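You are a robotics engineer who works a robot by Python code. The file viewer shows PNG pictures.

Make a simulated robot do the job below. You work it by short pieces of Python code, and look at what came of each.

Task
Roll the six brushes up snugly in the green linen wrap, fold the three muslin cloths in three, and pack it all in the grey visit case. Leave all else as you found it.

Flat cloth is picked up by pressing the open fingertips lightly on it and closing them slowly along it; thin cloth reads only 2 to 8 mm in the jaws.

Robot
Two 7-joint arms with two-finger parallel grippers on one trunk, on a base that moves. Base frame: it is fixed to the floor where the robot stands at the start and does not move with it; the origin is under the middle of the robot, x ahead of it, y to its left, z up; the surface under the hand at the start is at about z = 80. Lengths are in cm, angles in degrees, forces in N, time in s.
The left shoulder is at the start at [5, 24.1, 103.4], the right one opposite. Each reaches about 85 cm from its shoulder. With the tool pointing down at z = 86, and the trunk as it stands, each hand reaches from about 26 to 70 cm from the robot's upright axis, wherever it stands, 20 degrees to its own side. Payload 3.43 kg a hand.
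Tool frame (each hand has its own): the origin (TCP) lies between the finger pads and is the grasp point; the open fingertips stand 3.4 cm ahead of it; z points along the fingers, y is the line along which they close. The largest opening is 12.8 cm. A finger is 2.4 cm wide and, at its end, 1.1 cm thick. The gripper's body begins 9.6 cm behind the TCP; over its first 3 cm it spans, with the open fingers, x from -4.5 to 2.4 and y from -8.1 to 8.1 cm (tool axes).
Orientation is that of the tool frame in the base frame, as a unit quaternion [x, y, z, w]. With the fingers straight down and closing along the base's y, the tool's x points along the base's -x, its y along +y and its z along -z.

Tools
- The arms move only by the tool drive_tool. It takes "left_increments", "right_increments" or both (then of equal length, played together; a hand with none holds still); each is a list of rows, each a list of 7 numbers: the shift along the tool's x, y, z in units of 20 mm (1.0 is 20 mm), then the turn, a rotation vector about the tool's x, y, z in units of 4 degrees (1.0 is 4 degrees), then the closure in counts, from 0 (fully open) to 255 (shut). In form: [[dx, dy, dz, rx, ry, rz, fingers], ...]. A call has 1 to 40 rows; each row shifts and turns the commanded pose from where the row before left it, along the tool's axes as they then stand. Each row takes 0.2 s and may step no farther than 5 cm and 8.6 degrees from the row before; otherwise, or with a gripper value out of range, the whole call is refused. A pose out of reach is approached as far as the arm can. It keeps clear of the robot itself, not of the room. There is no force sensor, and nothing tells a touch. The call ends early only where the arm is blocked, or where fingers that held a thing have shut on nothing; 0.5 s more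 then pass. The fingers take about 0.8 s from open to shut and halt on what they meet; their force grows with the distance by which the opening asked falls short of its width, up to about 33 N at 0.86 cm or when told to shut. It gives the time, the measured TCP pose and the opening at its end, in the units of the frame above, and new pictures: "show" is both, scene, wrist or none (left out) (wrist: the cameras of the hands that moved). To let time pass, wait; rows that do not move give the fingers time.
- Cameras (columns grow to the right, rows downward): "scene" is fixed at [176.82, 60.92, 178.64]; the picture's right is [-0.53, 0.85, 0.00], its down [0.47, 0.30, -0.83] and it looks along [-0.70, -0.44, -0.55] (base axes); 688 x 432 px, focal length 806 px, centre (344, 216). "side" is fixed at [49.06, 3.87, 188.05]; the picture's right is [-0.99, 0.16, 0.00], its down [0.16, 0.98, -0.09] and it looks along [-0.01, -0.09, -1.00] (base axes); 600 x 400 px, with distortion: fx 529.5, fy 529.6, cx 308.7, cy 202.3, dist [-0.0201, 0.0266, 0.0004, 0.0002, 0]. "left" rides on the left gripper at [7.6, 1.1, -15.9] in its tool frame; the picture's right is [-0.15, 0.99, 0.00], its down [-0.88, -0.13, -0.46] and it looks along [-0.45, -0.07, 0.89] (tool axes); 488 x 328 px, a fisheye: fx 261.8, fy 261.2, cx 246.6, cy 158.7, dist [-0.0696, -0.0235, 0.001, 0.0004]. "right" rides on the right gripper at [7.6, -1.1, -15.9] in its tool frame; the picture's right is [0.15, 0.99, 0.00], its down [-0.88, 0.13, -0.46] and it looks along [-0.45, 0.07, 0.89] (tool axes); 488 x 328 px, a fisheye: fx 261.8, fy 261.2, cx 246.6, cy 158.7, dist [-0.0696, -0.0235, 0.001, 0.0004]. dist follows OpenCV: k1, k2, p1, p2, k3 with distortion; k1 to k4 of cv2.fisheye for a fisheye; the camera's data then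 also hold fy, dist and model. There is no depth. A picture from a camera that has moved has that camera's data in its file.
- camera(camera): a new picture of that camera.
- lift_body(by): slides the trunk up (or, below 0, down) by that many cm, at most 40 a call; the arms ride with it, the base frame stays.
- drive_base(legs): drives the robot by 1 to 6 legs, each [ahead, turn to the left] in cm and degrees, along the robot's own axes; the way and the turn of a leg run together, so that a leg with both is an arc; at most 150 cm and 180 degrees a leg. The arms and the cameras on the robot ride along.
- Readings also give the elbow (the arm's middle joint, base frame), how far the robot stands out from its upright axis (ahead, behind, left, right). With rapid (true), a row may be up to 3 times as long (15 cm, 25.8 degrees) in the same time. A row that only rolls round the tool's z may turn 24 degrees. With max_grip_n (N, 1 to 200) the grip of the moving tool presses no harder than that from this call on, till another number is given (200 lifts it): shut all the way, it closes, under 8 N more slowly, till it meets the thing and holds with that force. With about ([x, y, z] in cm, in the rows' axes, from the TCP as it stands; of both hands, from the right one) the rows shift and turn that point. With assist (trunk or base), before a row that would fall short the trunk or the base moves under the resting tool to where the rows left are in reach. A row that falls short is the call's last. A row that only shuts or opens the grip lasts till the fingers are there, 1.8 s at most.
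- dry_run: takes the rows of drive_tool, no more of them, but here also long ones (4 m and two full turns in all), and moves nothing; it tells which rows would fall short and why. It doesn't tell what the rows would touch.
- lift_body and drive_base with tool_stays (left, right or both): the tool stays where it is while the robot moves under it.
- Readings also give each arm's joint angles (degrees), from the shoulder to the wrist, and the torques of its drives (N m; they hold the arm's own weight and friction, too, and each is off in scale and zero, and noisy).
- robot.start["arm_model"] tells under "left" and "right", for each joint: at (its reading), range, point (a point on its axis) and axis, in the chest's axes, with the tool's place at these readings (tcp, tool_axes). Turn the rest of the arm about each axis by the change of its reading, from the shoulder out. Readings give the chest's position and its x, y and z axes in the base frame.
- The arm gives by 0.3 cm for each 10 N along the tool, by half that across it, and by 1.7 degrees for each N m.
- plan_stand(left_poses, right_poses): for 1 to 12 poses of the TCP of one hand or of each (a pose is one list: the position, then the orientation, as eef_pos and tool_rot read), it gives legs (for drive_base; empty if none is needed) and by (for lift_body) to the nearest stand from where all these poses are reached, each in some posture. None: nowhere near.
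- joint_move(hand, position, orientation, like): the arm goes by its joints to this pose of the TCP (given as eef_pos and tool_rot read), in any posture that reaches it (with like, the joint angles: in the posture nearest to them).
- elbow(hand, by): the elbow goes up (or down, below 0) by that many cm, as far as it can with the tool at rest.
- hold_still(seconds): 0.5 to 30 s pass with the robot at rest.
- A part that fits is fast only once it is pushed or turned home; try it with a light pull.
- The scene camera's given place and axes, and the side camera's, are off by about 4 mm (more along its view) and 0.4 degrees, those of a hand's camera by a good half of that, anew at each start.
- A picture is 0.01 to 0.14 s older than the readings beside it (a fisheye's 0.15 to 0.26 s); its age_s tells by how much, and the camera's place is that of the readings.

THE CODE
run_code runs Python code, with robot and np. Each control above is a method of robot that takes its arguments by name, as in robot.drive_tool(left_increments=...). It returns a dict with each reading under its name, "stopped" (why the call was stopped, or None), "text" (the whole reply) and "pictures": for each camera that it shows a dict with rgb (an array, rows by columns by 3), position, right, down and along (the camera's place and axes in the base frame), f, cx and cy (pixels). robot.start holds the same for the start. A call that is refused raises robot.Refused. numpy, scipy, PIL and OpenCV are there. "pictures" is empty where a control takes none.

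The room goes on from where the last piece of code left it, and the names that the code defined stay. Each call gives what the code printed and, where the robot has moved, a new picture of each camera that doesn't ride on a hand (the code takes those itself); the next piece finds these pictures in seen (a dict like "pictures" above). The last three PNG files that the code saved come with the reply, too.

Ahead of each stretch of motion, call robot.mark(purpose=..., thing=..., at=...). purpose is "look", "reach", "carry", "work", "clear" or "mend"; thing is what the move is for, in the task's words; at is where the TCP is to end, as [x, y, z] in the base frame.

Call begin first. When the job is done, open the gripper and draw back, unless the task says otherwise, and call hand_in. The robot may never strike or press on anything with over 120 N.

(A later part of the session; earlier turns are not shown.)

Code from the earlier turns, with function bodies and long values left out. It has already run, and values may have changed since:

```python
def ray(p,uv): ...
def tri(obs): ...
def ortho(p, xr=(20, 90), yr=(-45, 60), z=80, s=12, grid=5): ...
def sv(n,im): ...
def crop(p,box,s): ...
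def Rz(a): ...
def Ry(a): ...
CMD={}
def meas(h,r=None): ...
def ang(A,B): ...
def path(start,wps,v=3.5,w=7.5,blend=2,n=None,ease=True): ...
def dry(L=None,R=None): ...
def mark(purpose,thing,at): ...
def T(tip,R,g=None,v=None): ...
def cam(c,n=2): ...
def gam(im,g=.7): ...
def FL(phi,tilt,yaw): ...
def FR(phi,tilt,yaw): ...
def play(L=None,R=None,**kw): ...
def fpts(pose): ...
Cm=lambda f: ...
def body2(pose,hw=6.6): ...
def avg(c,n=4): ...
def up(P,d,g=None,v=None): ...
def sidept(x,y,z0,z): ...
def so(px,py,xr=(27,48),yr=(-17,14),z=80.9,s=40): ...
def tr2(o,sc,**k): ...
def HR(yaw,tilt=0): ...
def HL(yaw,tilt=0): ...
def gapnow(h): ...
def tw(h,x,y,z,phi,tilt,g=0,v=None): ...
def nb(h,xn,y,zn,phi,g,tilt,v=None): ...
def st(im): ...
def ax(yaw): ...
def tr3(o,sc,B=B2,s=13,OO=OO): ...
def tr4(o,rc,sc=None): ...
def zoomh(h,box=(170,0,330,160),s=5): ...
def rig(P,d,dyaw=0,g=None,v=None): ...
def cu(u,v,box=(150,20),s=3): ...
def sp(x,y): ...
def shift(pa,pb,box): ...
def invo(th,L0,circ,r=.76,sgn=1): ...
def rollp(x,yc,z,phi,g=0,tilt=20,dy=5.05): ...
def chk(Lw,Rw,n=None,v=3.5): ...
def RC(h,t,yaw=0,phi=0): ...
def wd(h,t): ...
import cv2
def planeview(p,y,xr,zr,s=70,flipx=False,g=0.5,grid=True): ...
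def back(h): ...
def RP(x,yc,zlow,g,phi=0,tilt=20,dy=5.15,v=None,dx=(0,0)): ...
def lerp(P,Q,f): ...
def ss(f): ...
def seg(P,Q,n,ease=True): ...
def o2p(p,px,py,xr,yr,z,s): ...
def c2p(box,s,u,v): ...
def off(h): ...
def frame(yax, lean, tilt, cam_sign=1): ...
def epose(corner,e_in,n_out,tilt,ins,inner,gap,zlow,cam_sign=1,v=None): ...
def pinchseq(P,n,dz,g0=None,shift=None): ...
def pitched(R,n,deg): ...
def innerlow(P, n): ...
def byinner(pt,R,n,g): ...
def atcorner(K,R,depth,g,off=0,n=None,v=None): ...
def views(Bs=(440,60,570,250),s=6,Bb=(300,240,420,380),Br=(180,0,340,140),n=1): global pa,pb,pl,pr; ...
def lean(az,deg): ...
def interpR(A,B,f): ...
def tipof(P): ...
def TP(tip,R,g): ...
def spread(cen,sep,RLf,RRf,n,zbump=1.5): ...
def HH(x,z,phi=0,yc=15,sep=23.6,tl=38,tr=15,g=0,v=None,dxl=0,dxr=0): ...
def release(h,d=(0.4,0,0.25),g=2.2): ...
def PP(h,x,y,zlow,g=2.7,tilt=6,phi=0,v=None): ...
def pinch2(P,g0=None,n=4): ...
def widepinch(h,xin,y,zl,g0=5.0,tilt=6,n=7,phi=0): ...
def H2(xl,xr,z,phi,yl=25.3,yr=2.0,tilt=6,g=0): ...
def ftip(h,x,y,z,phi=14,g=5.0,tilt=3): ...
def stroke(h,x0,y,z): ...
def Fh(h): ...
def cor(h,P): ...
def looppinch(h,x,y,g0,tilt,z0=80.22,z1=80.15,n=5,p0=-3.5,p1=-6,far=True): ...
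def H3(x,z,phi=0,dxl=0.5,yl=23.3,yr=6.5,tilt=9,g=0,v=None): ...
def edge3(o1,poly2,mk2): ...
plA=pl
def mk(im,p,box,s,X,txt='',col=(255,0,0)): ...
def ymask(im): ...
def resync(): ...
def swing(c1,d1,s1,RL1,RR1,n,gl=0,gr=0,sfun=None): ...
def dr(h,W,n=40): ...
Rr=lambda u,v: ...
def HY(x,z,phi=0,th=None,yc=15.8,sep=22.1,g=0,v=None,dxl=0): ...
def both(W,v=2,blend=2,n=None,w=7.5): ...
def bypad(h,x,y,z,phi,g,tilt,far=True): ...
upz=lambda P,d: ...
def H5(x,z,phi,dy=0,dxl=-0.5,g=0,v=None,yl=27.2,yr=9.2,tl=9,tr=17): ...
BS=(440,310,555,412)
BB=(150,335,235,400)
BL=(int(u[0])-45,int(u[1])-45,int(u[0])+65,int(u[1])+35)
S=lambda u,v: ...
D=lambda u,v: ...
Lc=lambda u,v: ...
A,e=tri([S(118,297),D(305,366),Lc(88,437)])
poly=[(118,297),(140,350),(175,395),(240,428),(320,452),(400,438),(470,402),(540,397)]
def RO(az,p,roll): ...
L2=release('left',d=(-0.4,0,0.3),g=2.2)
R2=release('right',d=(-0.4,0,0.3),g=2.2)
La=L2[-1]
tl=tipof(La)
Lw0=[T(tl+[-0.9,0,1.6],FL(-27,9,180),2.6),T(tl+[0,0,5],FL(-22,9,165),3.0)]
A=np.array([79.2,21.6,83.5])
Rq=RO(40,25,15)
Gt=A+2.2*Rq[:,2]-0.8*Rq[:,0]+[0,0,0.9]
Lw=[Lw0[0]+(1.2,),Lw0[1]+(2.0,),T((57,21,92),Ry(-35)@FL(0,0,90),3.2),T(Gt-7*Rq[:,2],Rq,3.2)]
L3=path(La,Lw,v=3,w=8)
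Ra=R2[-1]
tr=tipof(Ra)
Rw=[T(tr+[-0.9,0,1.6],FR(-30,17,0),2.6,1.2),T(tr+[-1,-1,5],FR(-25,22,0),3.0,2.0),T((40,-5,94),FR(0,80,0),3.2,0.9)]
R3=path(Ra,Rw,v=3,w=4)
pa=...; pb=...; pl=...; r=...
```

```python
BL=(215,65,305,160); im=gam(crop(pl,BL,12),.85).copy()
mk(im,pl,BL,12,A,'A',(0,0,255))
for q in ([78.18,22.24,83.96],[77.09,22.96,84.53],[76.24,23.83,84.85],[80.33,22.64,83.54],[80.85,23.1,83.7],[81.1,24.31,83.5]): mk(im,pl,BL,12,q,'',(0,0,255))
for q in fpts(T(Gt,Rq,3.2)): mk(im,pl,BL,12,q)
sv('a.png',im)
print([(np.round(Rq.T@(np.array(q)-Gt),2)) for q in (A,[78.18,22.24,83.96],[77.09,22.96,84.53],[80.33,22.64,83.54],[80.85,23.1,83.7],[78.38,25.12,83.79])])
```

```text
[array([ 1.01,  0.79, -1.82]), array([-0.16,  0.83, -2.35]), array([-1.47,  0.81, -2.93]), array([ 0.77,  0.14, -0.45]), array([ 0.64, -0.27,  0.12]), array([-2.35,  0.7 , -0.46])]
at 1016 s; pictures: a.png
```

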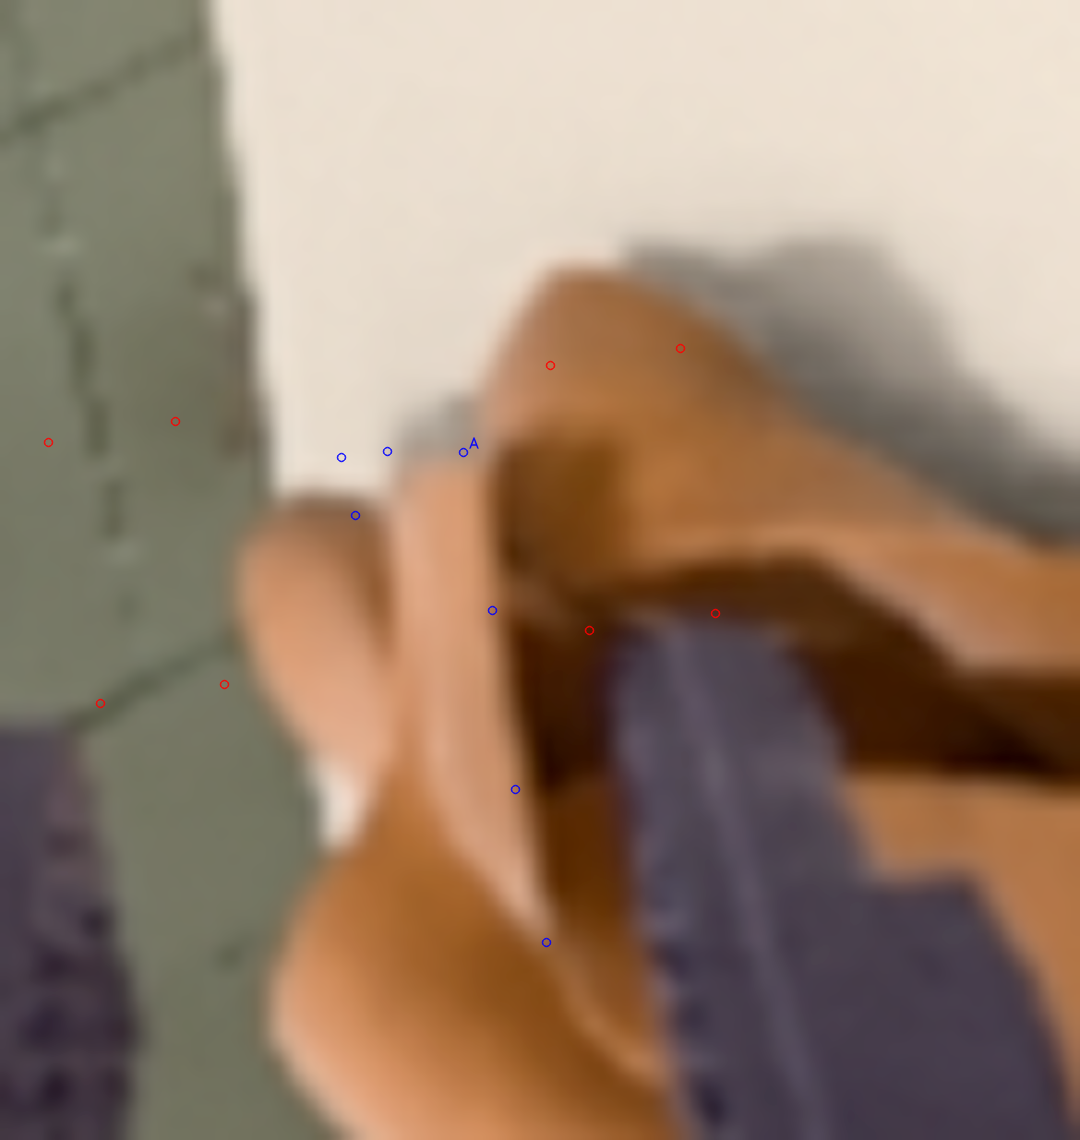

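```python
Gt2=Gt+0.15*Rq[:,2]
Pg=cor('left',T(Gt2,Rq,3.2)); Pm=cor('left',T(Gt2-3.4*Rq[:,2]+0.15*Rq[:,1],Rq,3.2))
Lp=path(CMD['left'],[Pm,Pg],v=1.5)+pinch2(Pg,n=3)
r=dry(Lp)
if 'every row' in r['text']:
    mark('reach','orange muslin cloth',Pg[0]); r=play(Lp)
    pa=cam('scene',2); pl=cam('left',2)
    sv('a.png',crop(pa,(425,290,555,412),8)); sv('b.png',gam(crop(pl,(180,50,320,190),7),.85))
```

```text
13 rows; every row is in reach
L pos [77.97 21.66 84.97] err [ 0.09  0.29 -0.03] rot err 0.3 gap 0.19 q [85.5, -5.0, -127.5, 27.3, -129.6, 62.1, -4.4] elb [35.6, 19.8, 104.3]
R pos [39.94 -8.4  94.53] err [-0.06 -0.05 -0.06] rot err 0.1 gap 3.32 q [70.6, 67.0, -84.7, 113.2, -17.5, 42.6, -91.7] elb [18.2, -51.9, 103.5]
t 1019.0 stopped None chest [-0.0, 0.0, 107.98]
wall 7 s, rows 13
at 1019 s; pictures: scene, side, a.png, b.png
```

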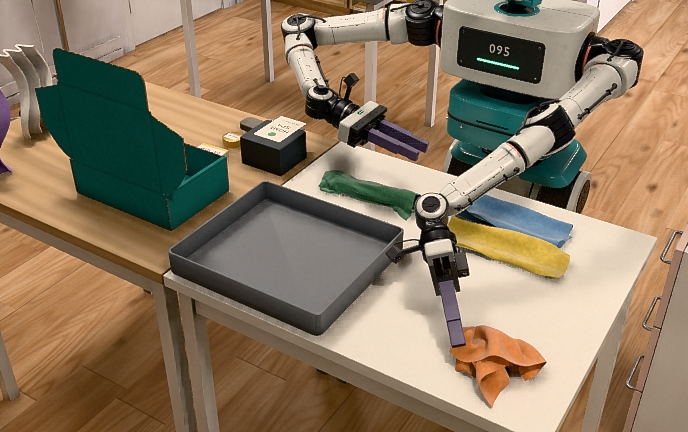

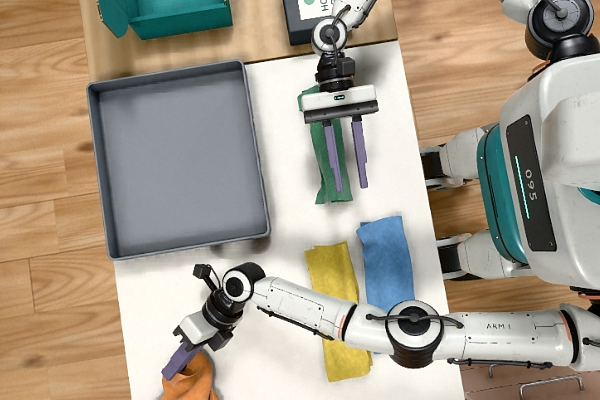

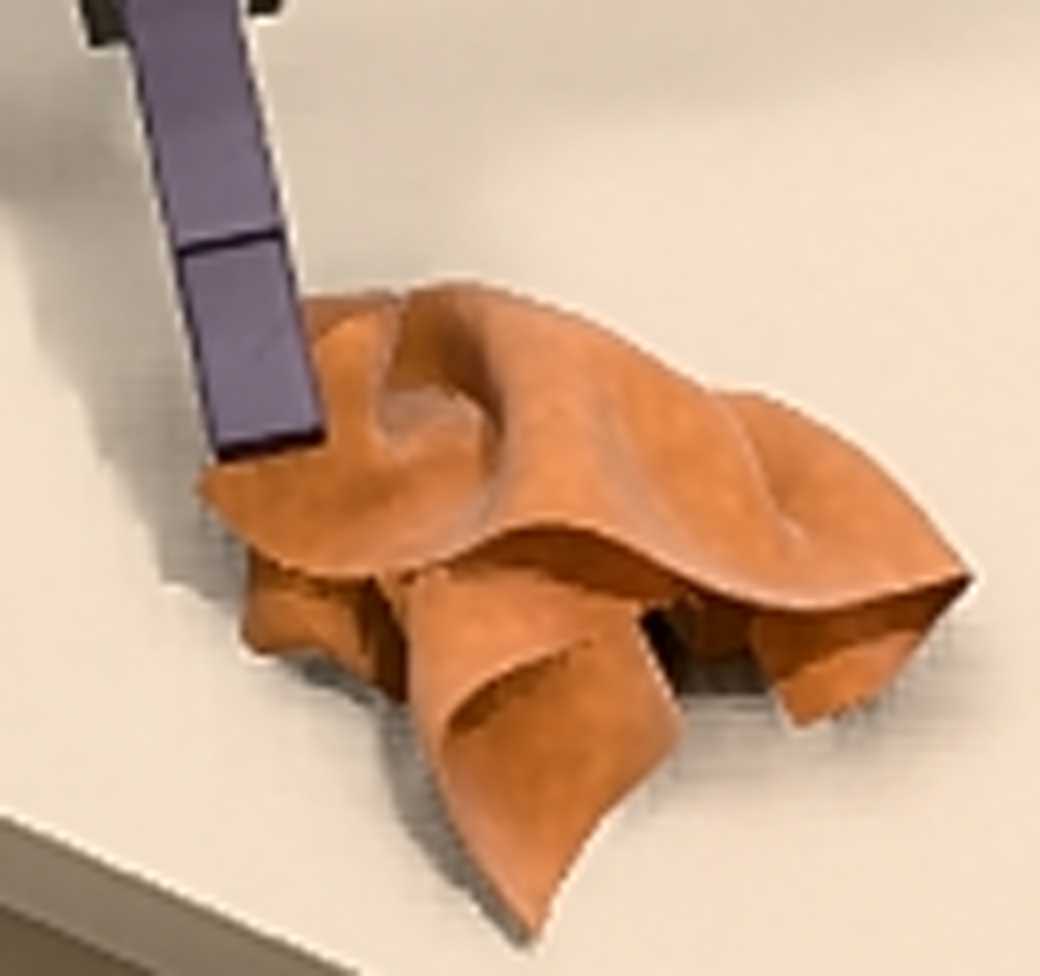

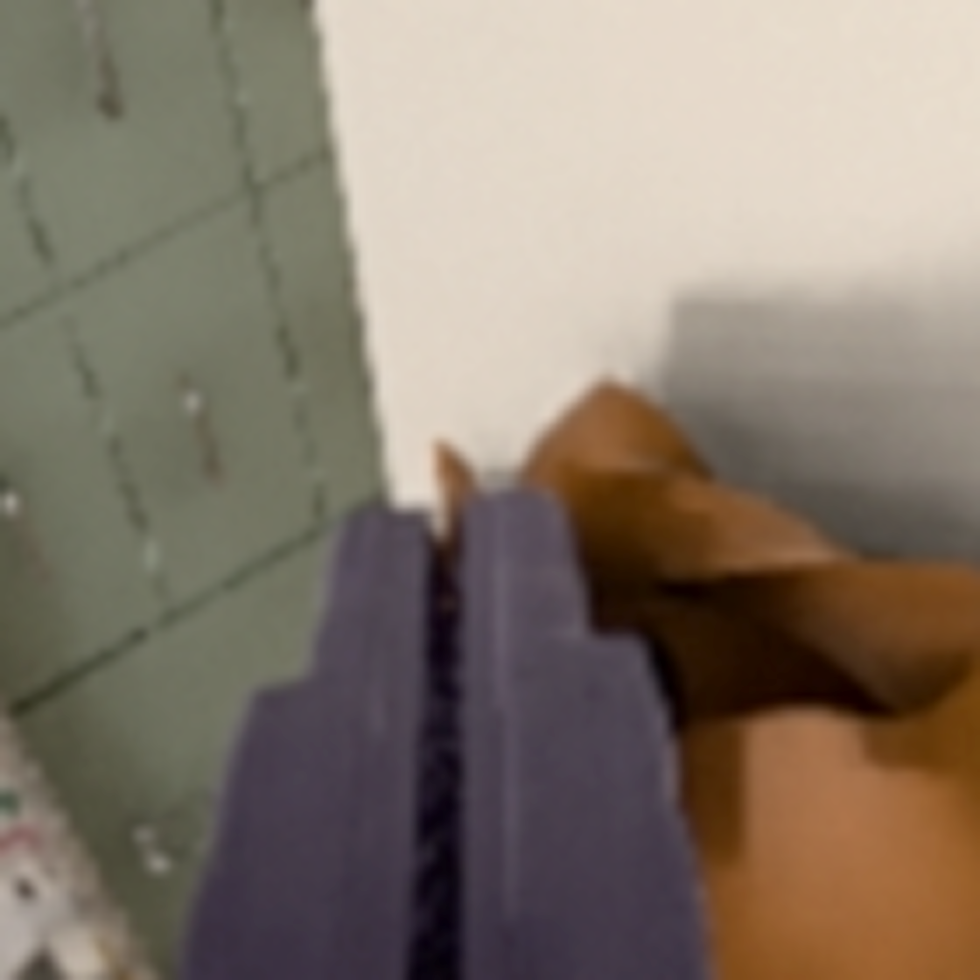

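```python
pa=avg('scene',4); pb=avg('side',4)
BS=(440,315,500,370); BB=(150,340,215,400)
sv('a.png',crop(pa,BS,18)); sv('b.png',crop(pb,BB,16))
A2,e=tri([(pa,c2p((425,290),8,198,490)),(pl,c2p((180,50),7,440,440))]); p,R=meas('left'); tip=p+3.4*R[:,2]
print(A2,e,R.T@(A2-tip))
```

```text
[81.51 22.49 82.99] [0.05, 0.05] [ 1.68 -0.01  0.39]
at 1019 s; pictures: a.png, b.png
```

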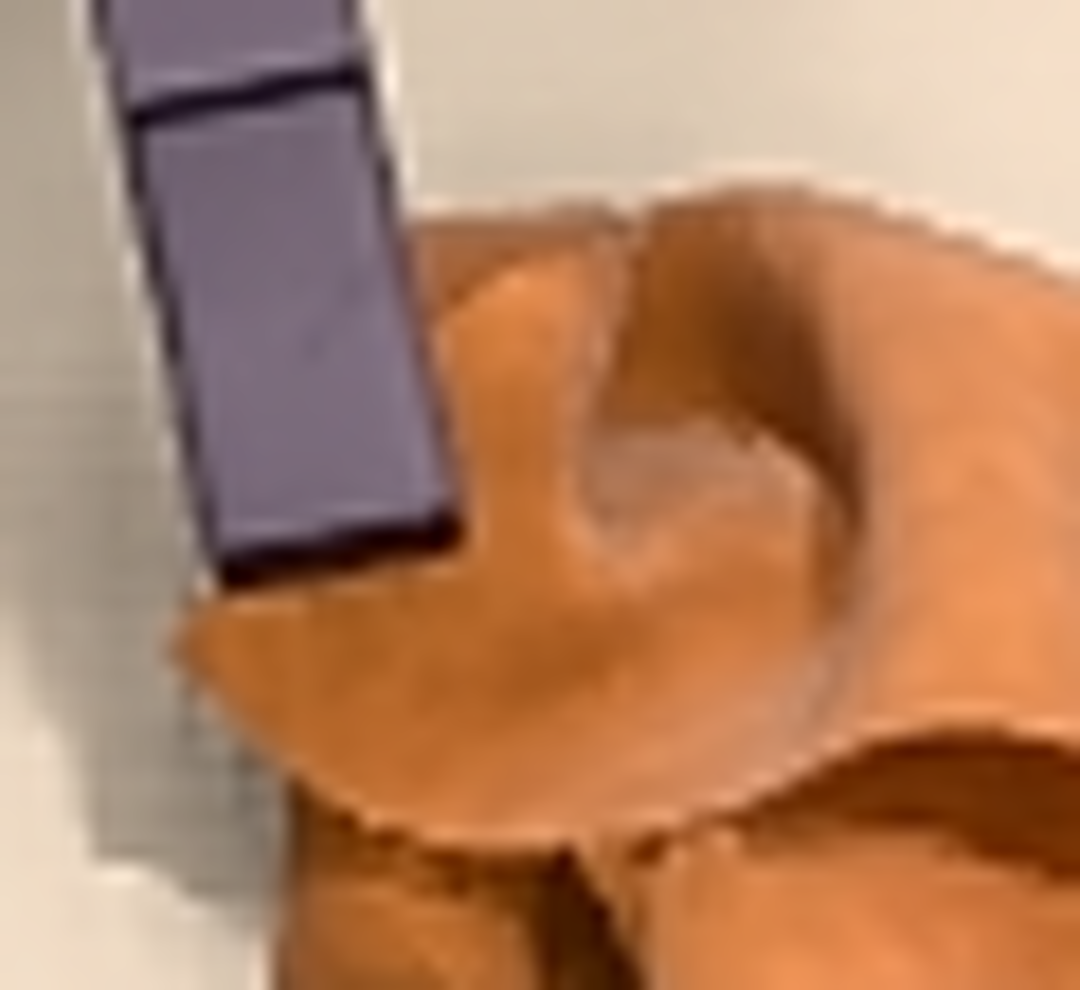

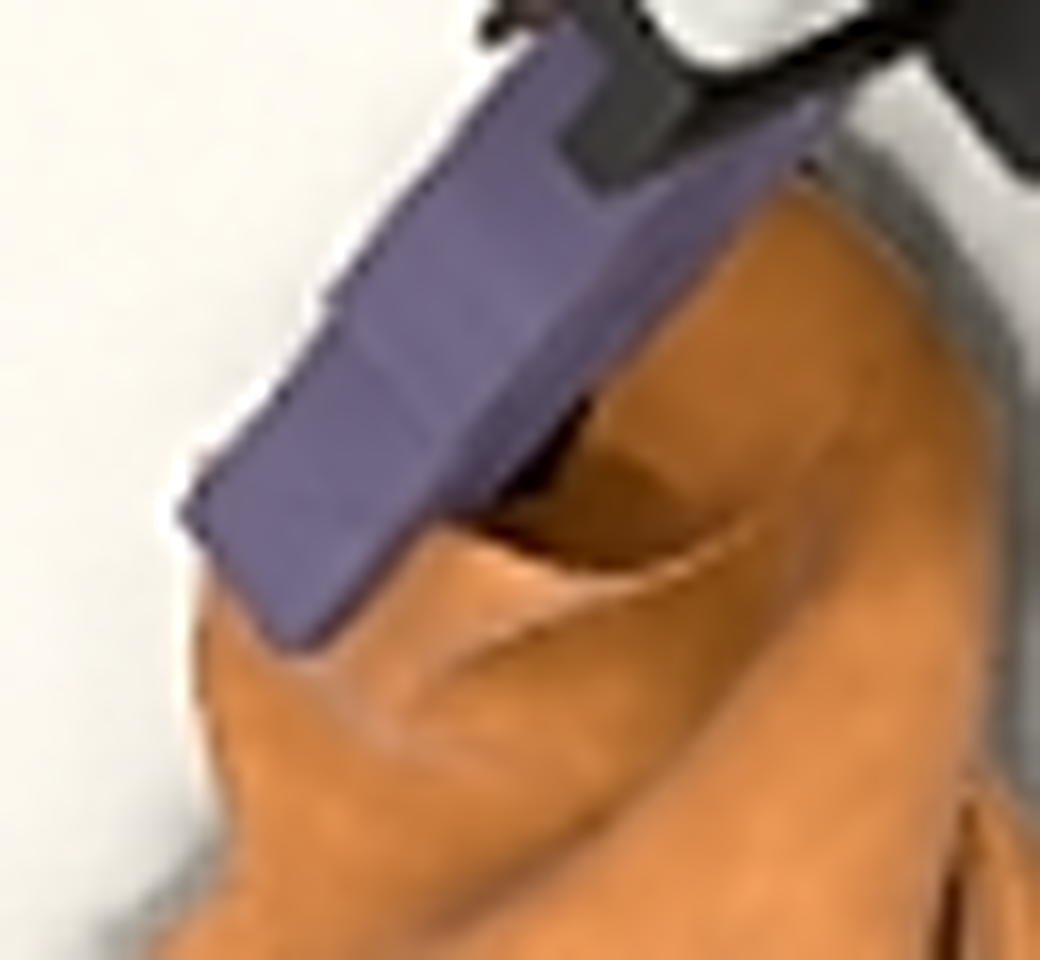

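```python
def inpad(pic,uv,h='left'):
    p,R=meas(h); tip=p+3.4*R[:,2]; d=ray(pic,uv)[0]; o=np.asarray(pic['position']); t=((tip-o)@R[:,1])/(d@R[:,1])
    return np.round(R.T@(o+t*d-tip),2)
print('scene e1',[inpad(pa,c2p(BS,18,*uv)) for uv in [(175,645),(215,600),(435,325),(480,290)]])
print('scene e2',[inpad(pa,c2p(BS,18,*uv)) for uv in [(230,715),(300,785),(400,835)]])
print('side e1',[inpad(pb,c2p(BB,16,*uv)) for uv in [(435,520),(500,545),(580,575)]])
```

```text
scene e1 [array([1.72, 0.  , 0.32]), array([ 1.26,  0.  , -0.05]), array([-1.31,  0.  , -2.35]), array([-1.8 ,  0.  , -2.62])]
scene e2 [array([ 1.34, -0.  ,  1.1 ]), array([0.82, 0.  , 1.91]), array([0.  , 0.  , 2.57])]
side e1 [array([-1.09,  0.  , -1.88]), array([-1.92, -0.  , -2.47]), array([-2.93, -0.  , -3.19])]
at 1019 s; pictures: none, as the robot has not moved
```

```python
Lw=[T((77,23,90),RO(32,33,10),0),T((69,22,103),Ry(-42)@FL(0,0,0),0),T((60,22,116),Ry(-25)@FL(0,25,0),0),T((50,22,120),FL(0,50,0),0)]
print(ang(Lw[0][1],Lw[1][1]),ang(Lw[1][1],Lw[2][1]),ang(Lw[2][1],Lw[3][1]))
Lp=path(CMD['left'],Lw,v=2.4,w=6,blend=4)
Rp=path(CMD['right'],[T((44,2,96),Rz(-5)@FR(0,92,0),3.2)],n=len(Lp))
r=dry(Lp,Rp)
if 'every row' in r['text']:
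    mark('carry','orange muslin cloth',Lp[-1][0]); r=play(Lp,Rp)
    robot.hold_still(seconds=3)
    pa=cam('scene',1); pl=cam('left',1); pr=cam('right',1)
    sv('a.png',gam(crop(pa,(450,30,620,260),5),.8)); sv('b.png',np.vstack([cv2.resize(p['rgb'],None,fx=2,fy=2,interpolation=cv2.INTER_CUBIC) for p in (pl,pr)]))
```

```text
30.401392665741042 30.156153242839935 35.21393397322869
27 rows; every row is in reach
L pos [ 50.16  25.01 122.21] err [0.16 0.41 0.02] rot err 0.2 gap 0.19 q [121.6, 43.6, -86.8, 49.3, -36.0, 106.5, -59.4] elb [25.2, 44.1, 120.6]
R pos [43.69 -1.41 95.79] err [-0.01 -0.03 -0.09] rot err 0.2 gap 3.32 q [60.9, 53.6, -78.1, 108.5, -6.8, 31.9, -104.3] elb [22.6, -47.9, 98.7]
t 1024.8 stopped None chest [0.0, 0.0, 108.06]
wall 18 s, rows 27
at 1028 s; pictures: scene, side, a.png, b.png
```

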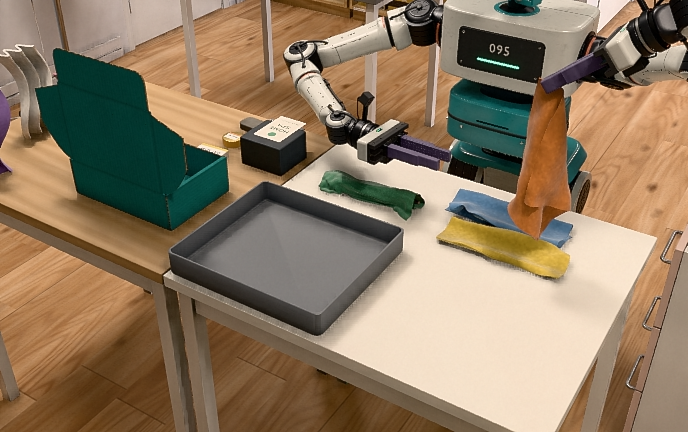

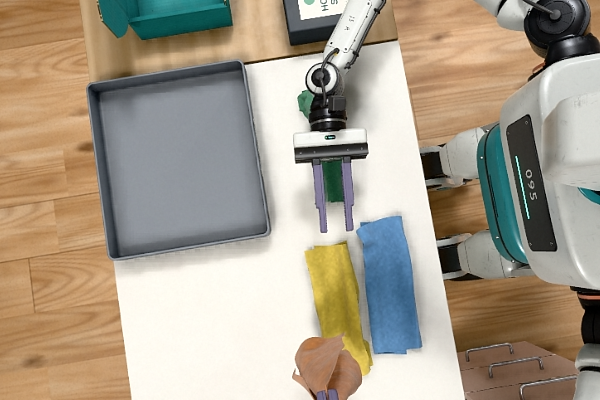

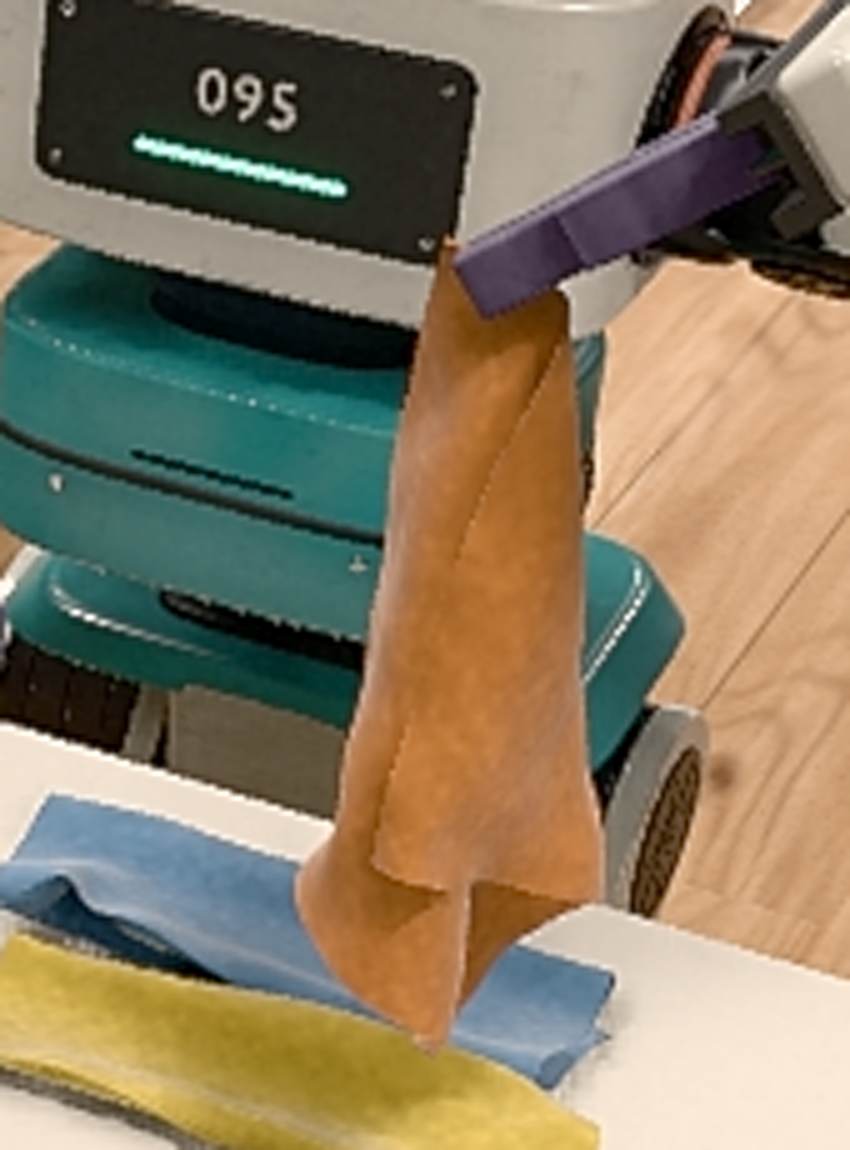

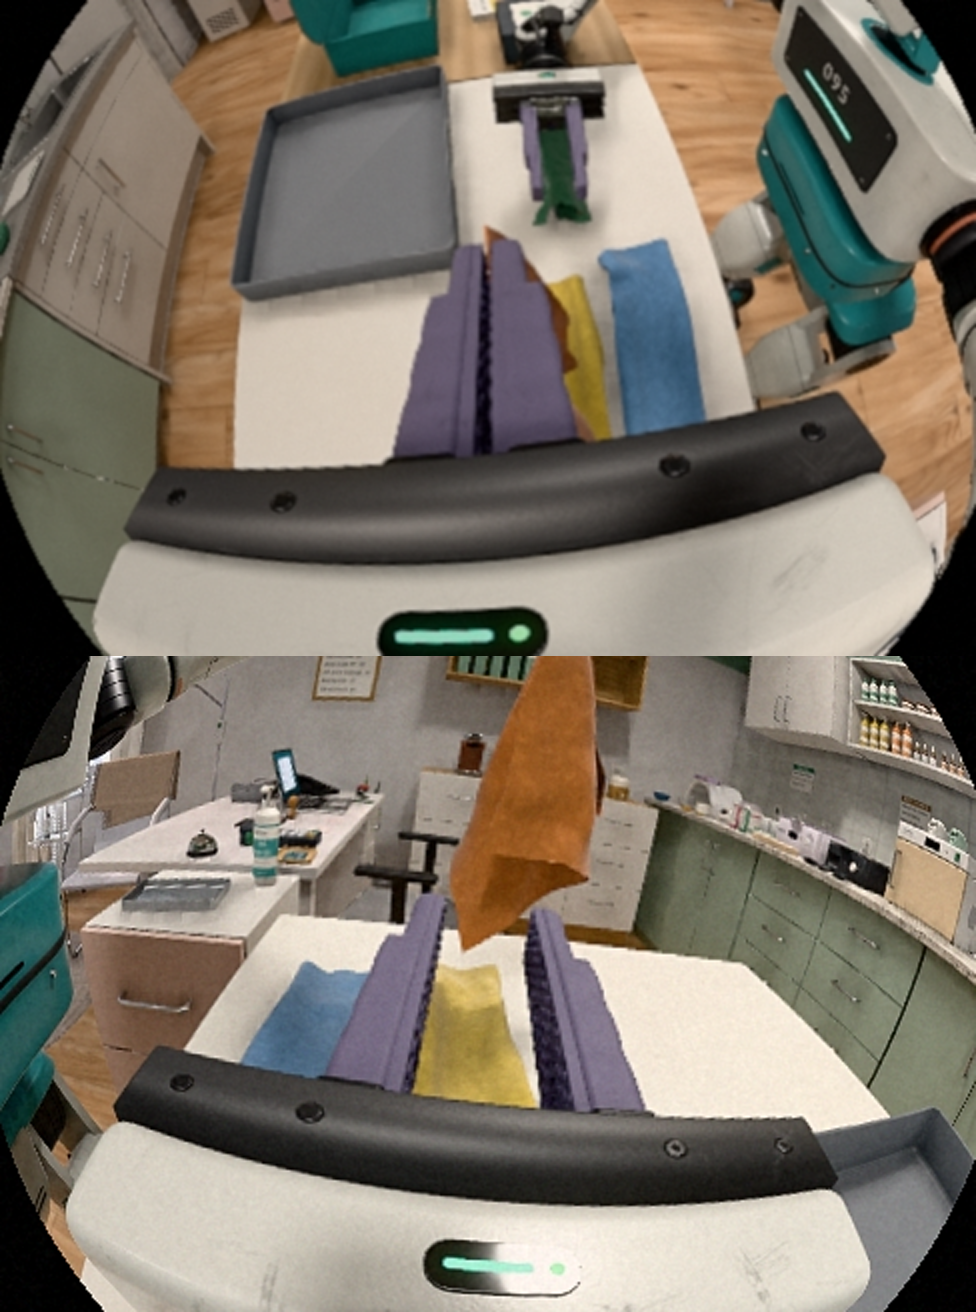

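```python
pa=cam('scene',3); pr=cam('right',4); pb=cam('side',3)
BS=(495,150,585,250); sv('a.png',gam(crop(pa,BS,11),.85)); BR=(210,40,320,160); sv('b.png',gam(crop(pr,BR,10),.8)); BB=(280,325,375,400); sv('c.png',crop(pb,BB,12))
```

```text
at 1029 s; pictures: a.png, b.png, c.png
```

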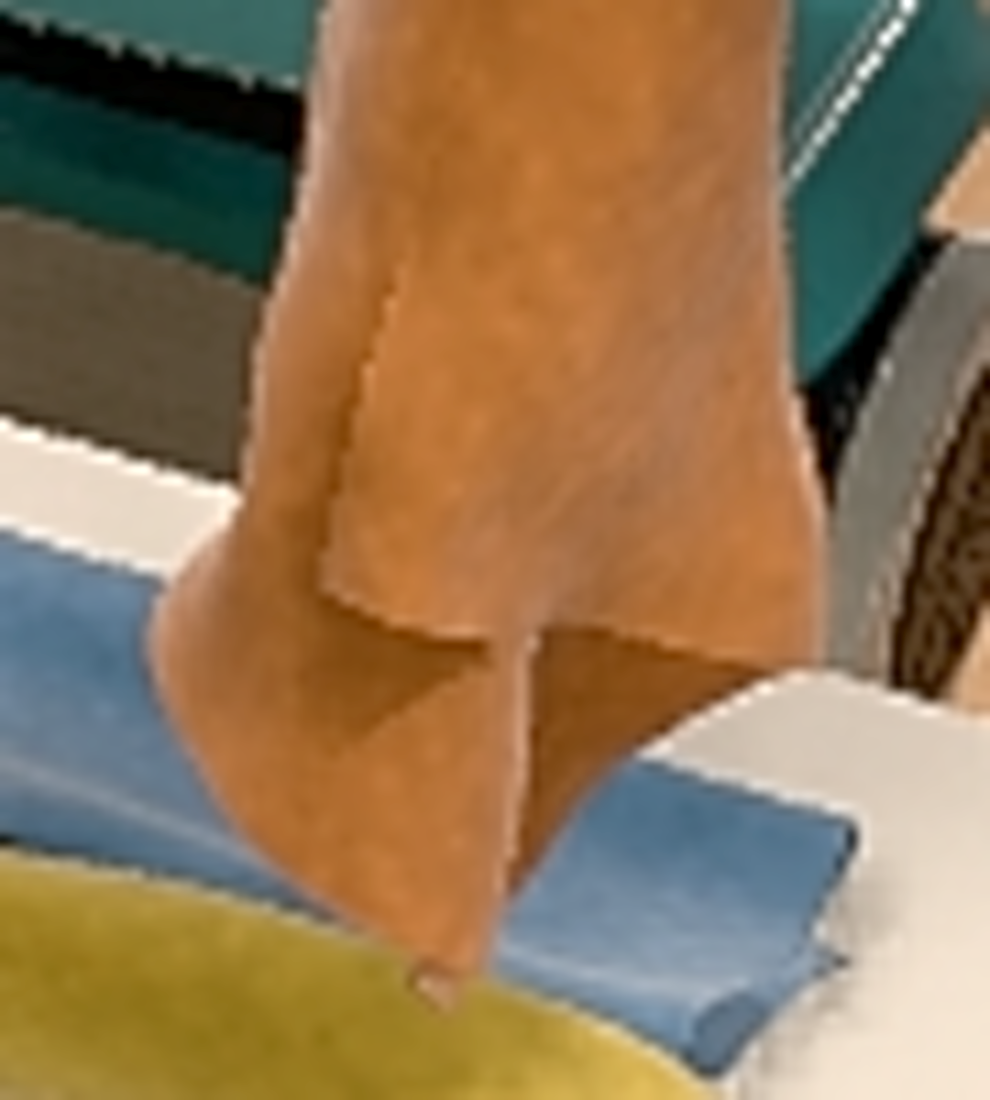

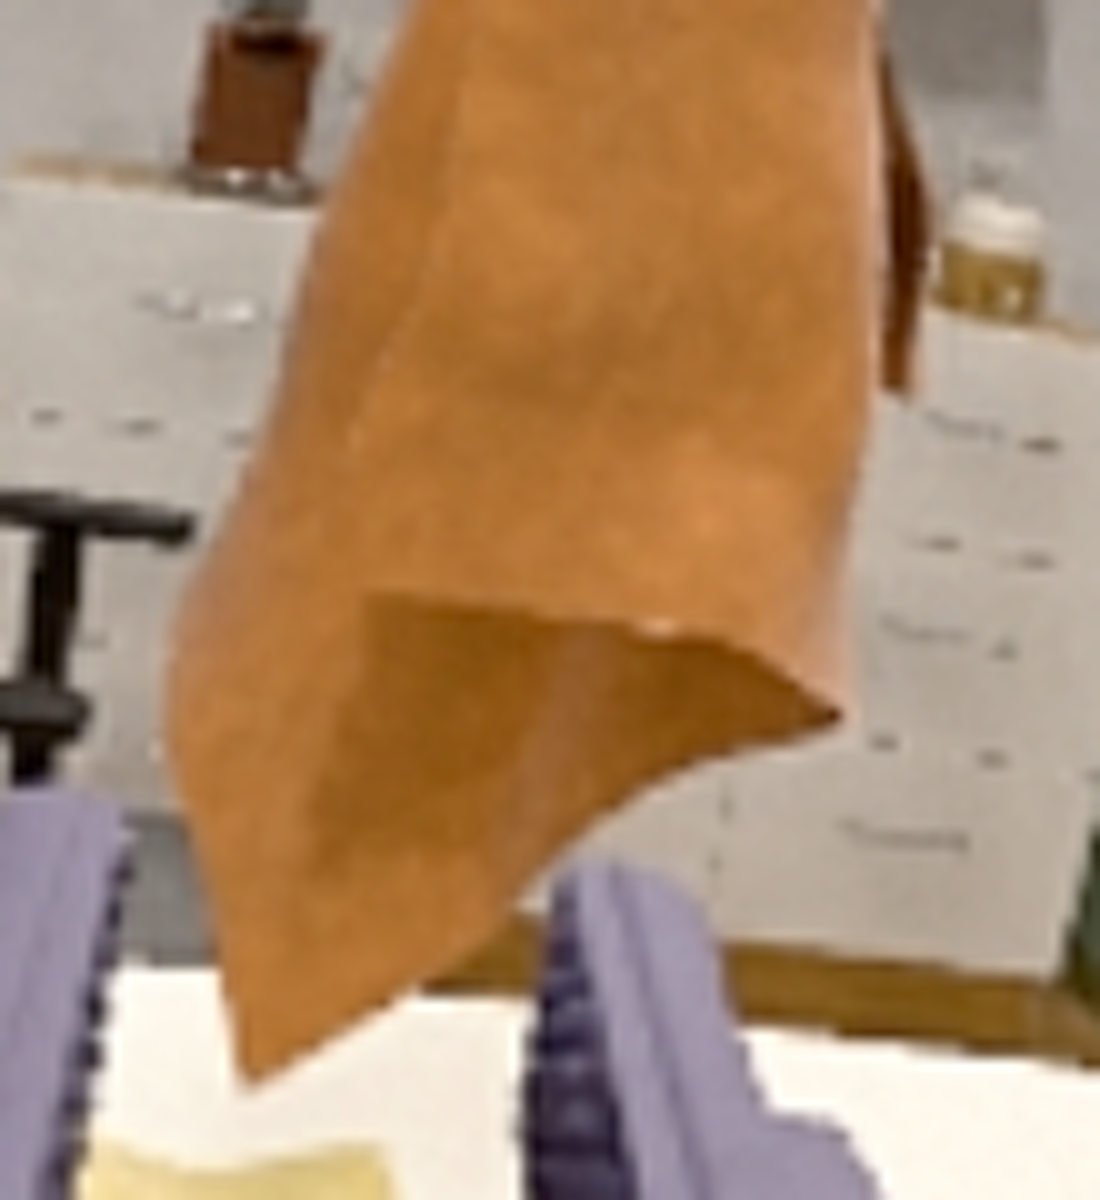

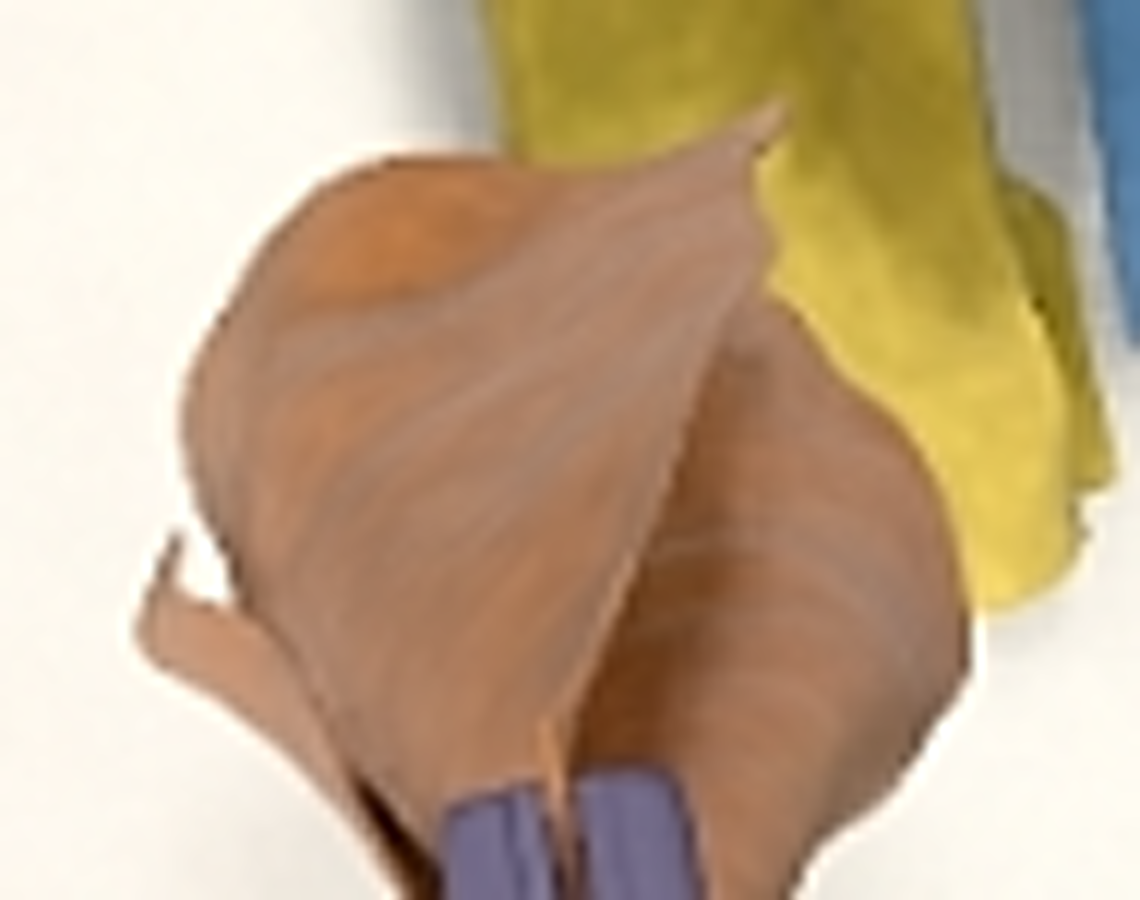

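```python
Rr=lambda u,v:(pr,c2p(BR,10,u,v)); D=lambda u,v:(pb,c2p(BB,12,u,v)); S=lambda u,v:(pa,c2p(BS,11,u,v))
P2,e=tri([Rr(362,592),D(790,100)]); print('P2',P2,e)
print('P1',tri([Rr(900,395),D(180,535),S(322,592)]))
poly=[(362,592),(450,598),(550,615),(660,628),(740,650),(840,712)]
for uv in [(740,122),(680,150),(600,172),(500,160),(400,153)]: print('bottom edge',edge3(D(*uv),poly,Rr)[:2])
poly=[(362,592),(350,520),(355,450),(390,350),(435,250),(460,120),(475,0)]
for uv in [(765,150),(752,185),(772,250),(735,310),(690,410)]: print('up edge',edge3(D(*uv),poly,Rr)[:2])
im=gam(crop(pr,(225,60,275,120),20),.8).astype(float); im=np.clip((im-im.mean((0,1)))*2.5+128,0,255).astype(np.uint8); sv('a.png',im)
```

```text
P2 [45.72 19.61 95.34] [0.29, 0.29]
P1 (array([54.96, 23.46, 99.  ]), [0.19, 0.04, 0.21])
bottom edge (0.0, array([46.21, 19.86, 95.27]))
bottom edge (0.01, array([47.13, 20.11, 95.26]))
bottom edge (0.0, array([48.33, 20.23, 95.21]))
bottom edge (0.0, array([49.73, 19.81, 95.29]))
bottom edge (0.0, array([51.15, 19.47, 95.3 ]))
up edge (0.0, array([45.93, 20.24, 95.68]))
up edge (0.01, array([46.17, 20.81, 95.06]))
up edge (0.0, array([46.07, 21.68, 95.53]))
up edge (0.15, array([ 46.71,  21.5 , 100.43]))
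up edge (0.48, array([ 47.22,  22.79, 100.32]))
at 1029 s; pictures: a.png
```

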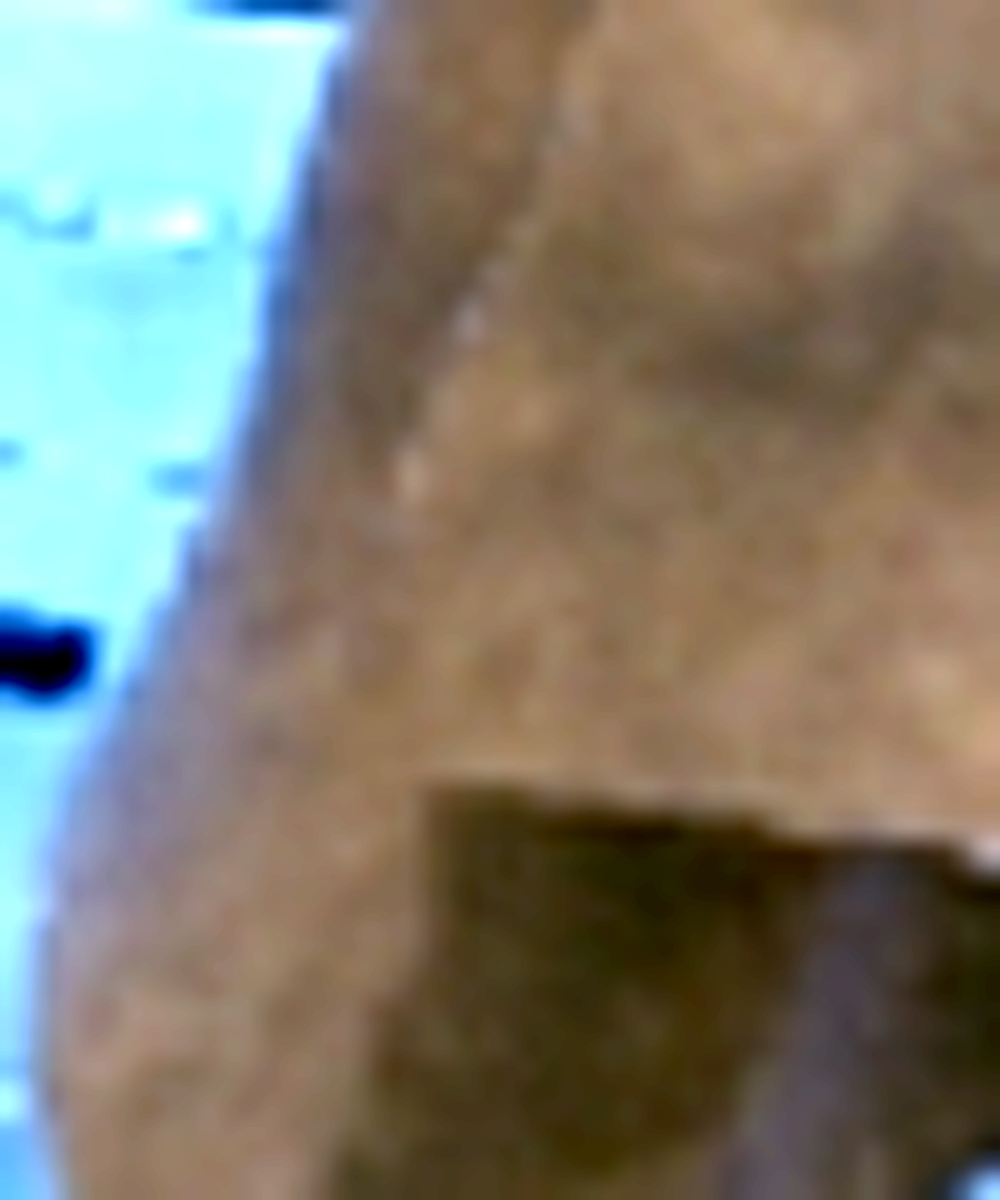

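```python
tipL=tipof(CMD['left']); tip=np.array([50,22,120.5]); yaw=62
Lp=path(CMD['left'],[T(tip,Rz(yaw)@FL(0,50,0),0)],w=5,blend=6)
Q=tip+Rz(yaw)@(P2-tipL); RR=Rz(-13)@FR(0,96,0)
Rp=path(CMD['right'],[T(Q+[0,0,0.8]-7*RR[:,2],RR,3.2)],n=len(Lp)); print(Q)
r=dry(Lp,Rp)
if 'every row' in r['text']:
    mark('reach','orange muslin cloth',Rp[-1][0]); r=play(Lp,Rp)
    robot.hold_still(seconds=2)
    pa=cam('scene',2); pr=cam('right',3); pb=cam('side',2)
    BS=(480,150,580,250); sv('a.png',gam(crop(pa,BS,11),.85)); BR=(190,30,310,160); sv('b.png',gam(crop(pr,BR,9),.8)); BB=(280,310,385,400); sv('c.png',crop(pb,BB,11))
```

```text
[50.1  17.1  95.84]
19 rows; every row is in reach
L pos [ 47.85  23.57 122.7 ] err [0.15 0.35 0.01] rot err 0.5 gap 0.19 q [142.7, 61.8, -96.1, 103.3, -70.8, 74.9, 19.8] elb [15.1, 50.5, 120.9]
R pos [47.74  6.88 95.43] err [-0.03 -0.15 -0.12] rot err 0.3 gap 3.32 q [55.6, 37.5, -73.7, 102.9, -7.8, 16.7, -108.8] elb [26.6, -41.5, 93.9]
t 1032.8 stopped None chest [0.0, 0.0, 107.99]
wall 12 s, rows 19
at 1035 s; pictures: scene, side, a.png, b.png, c.png
```

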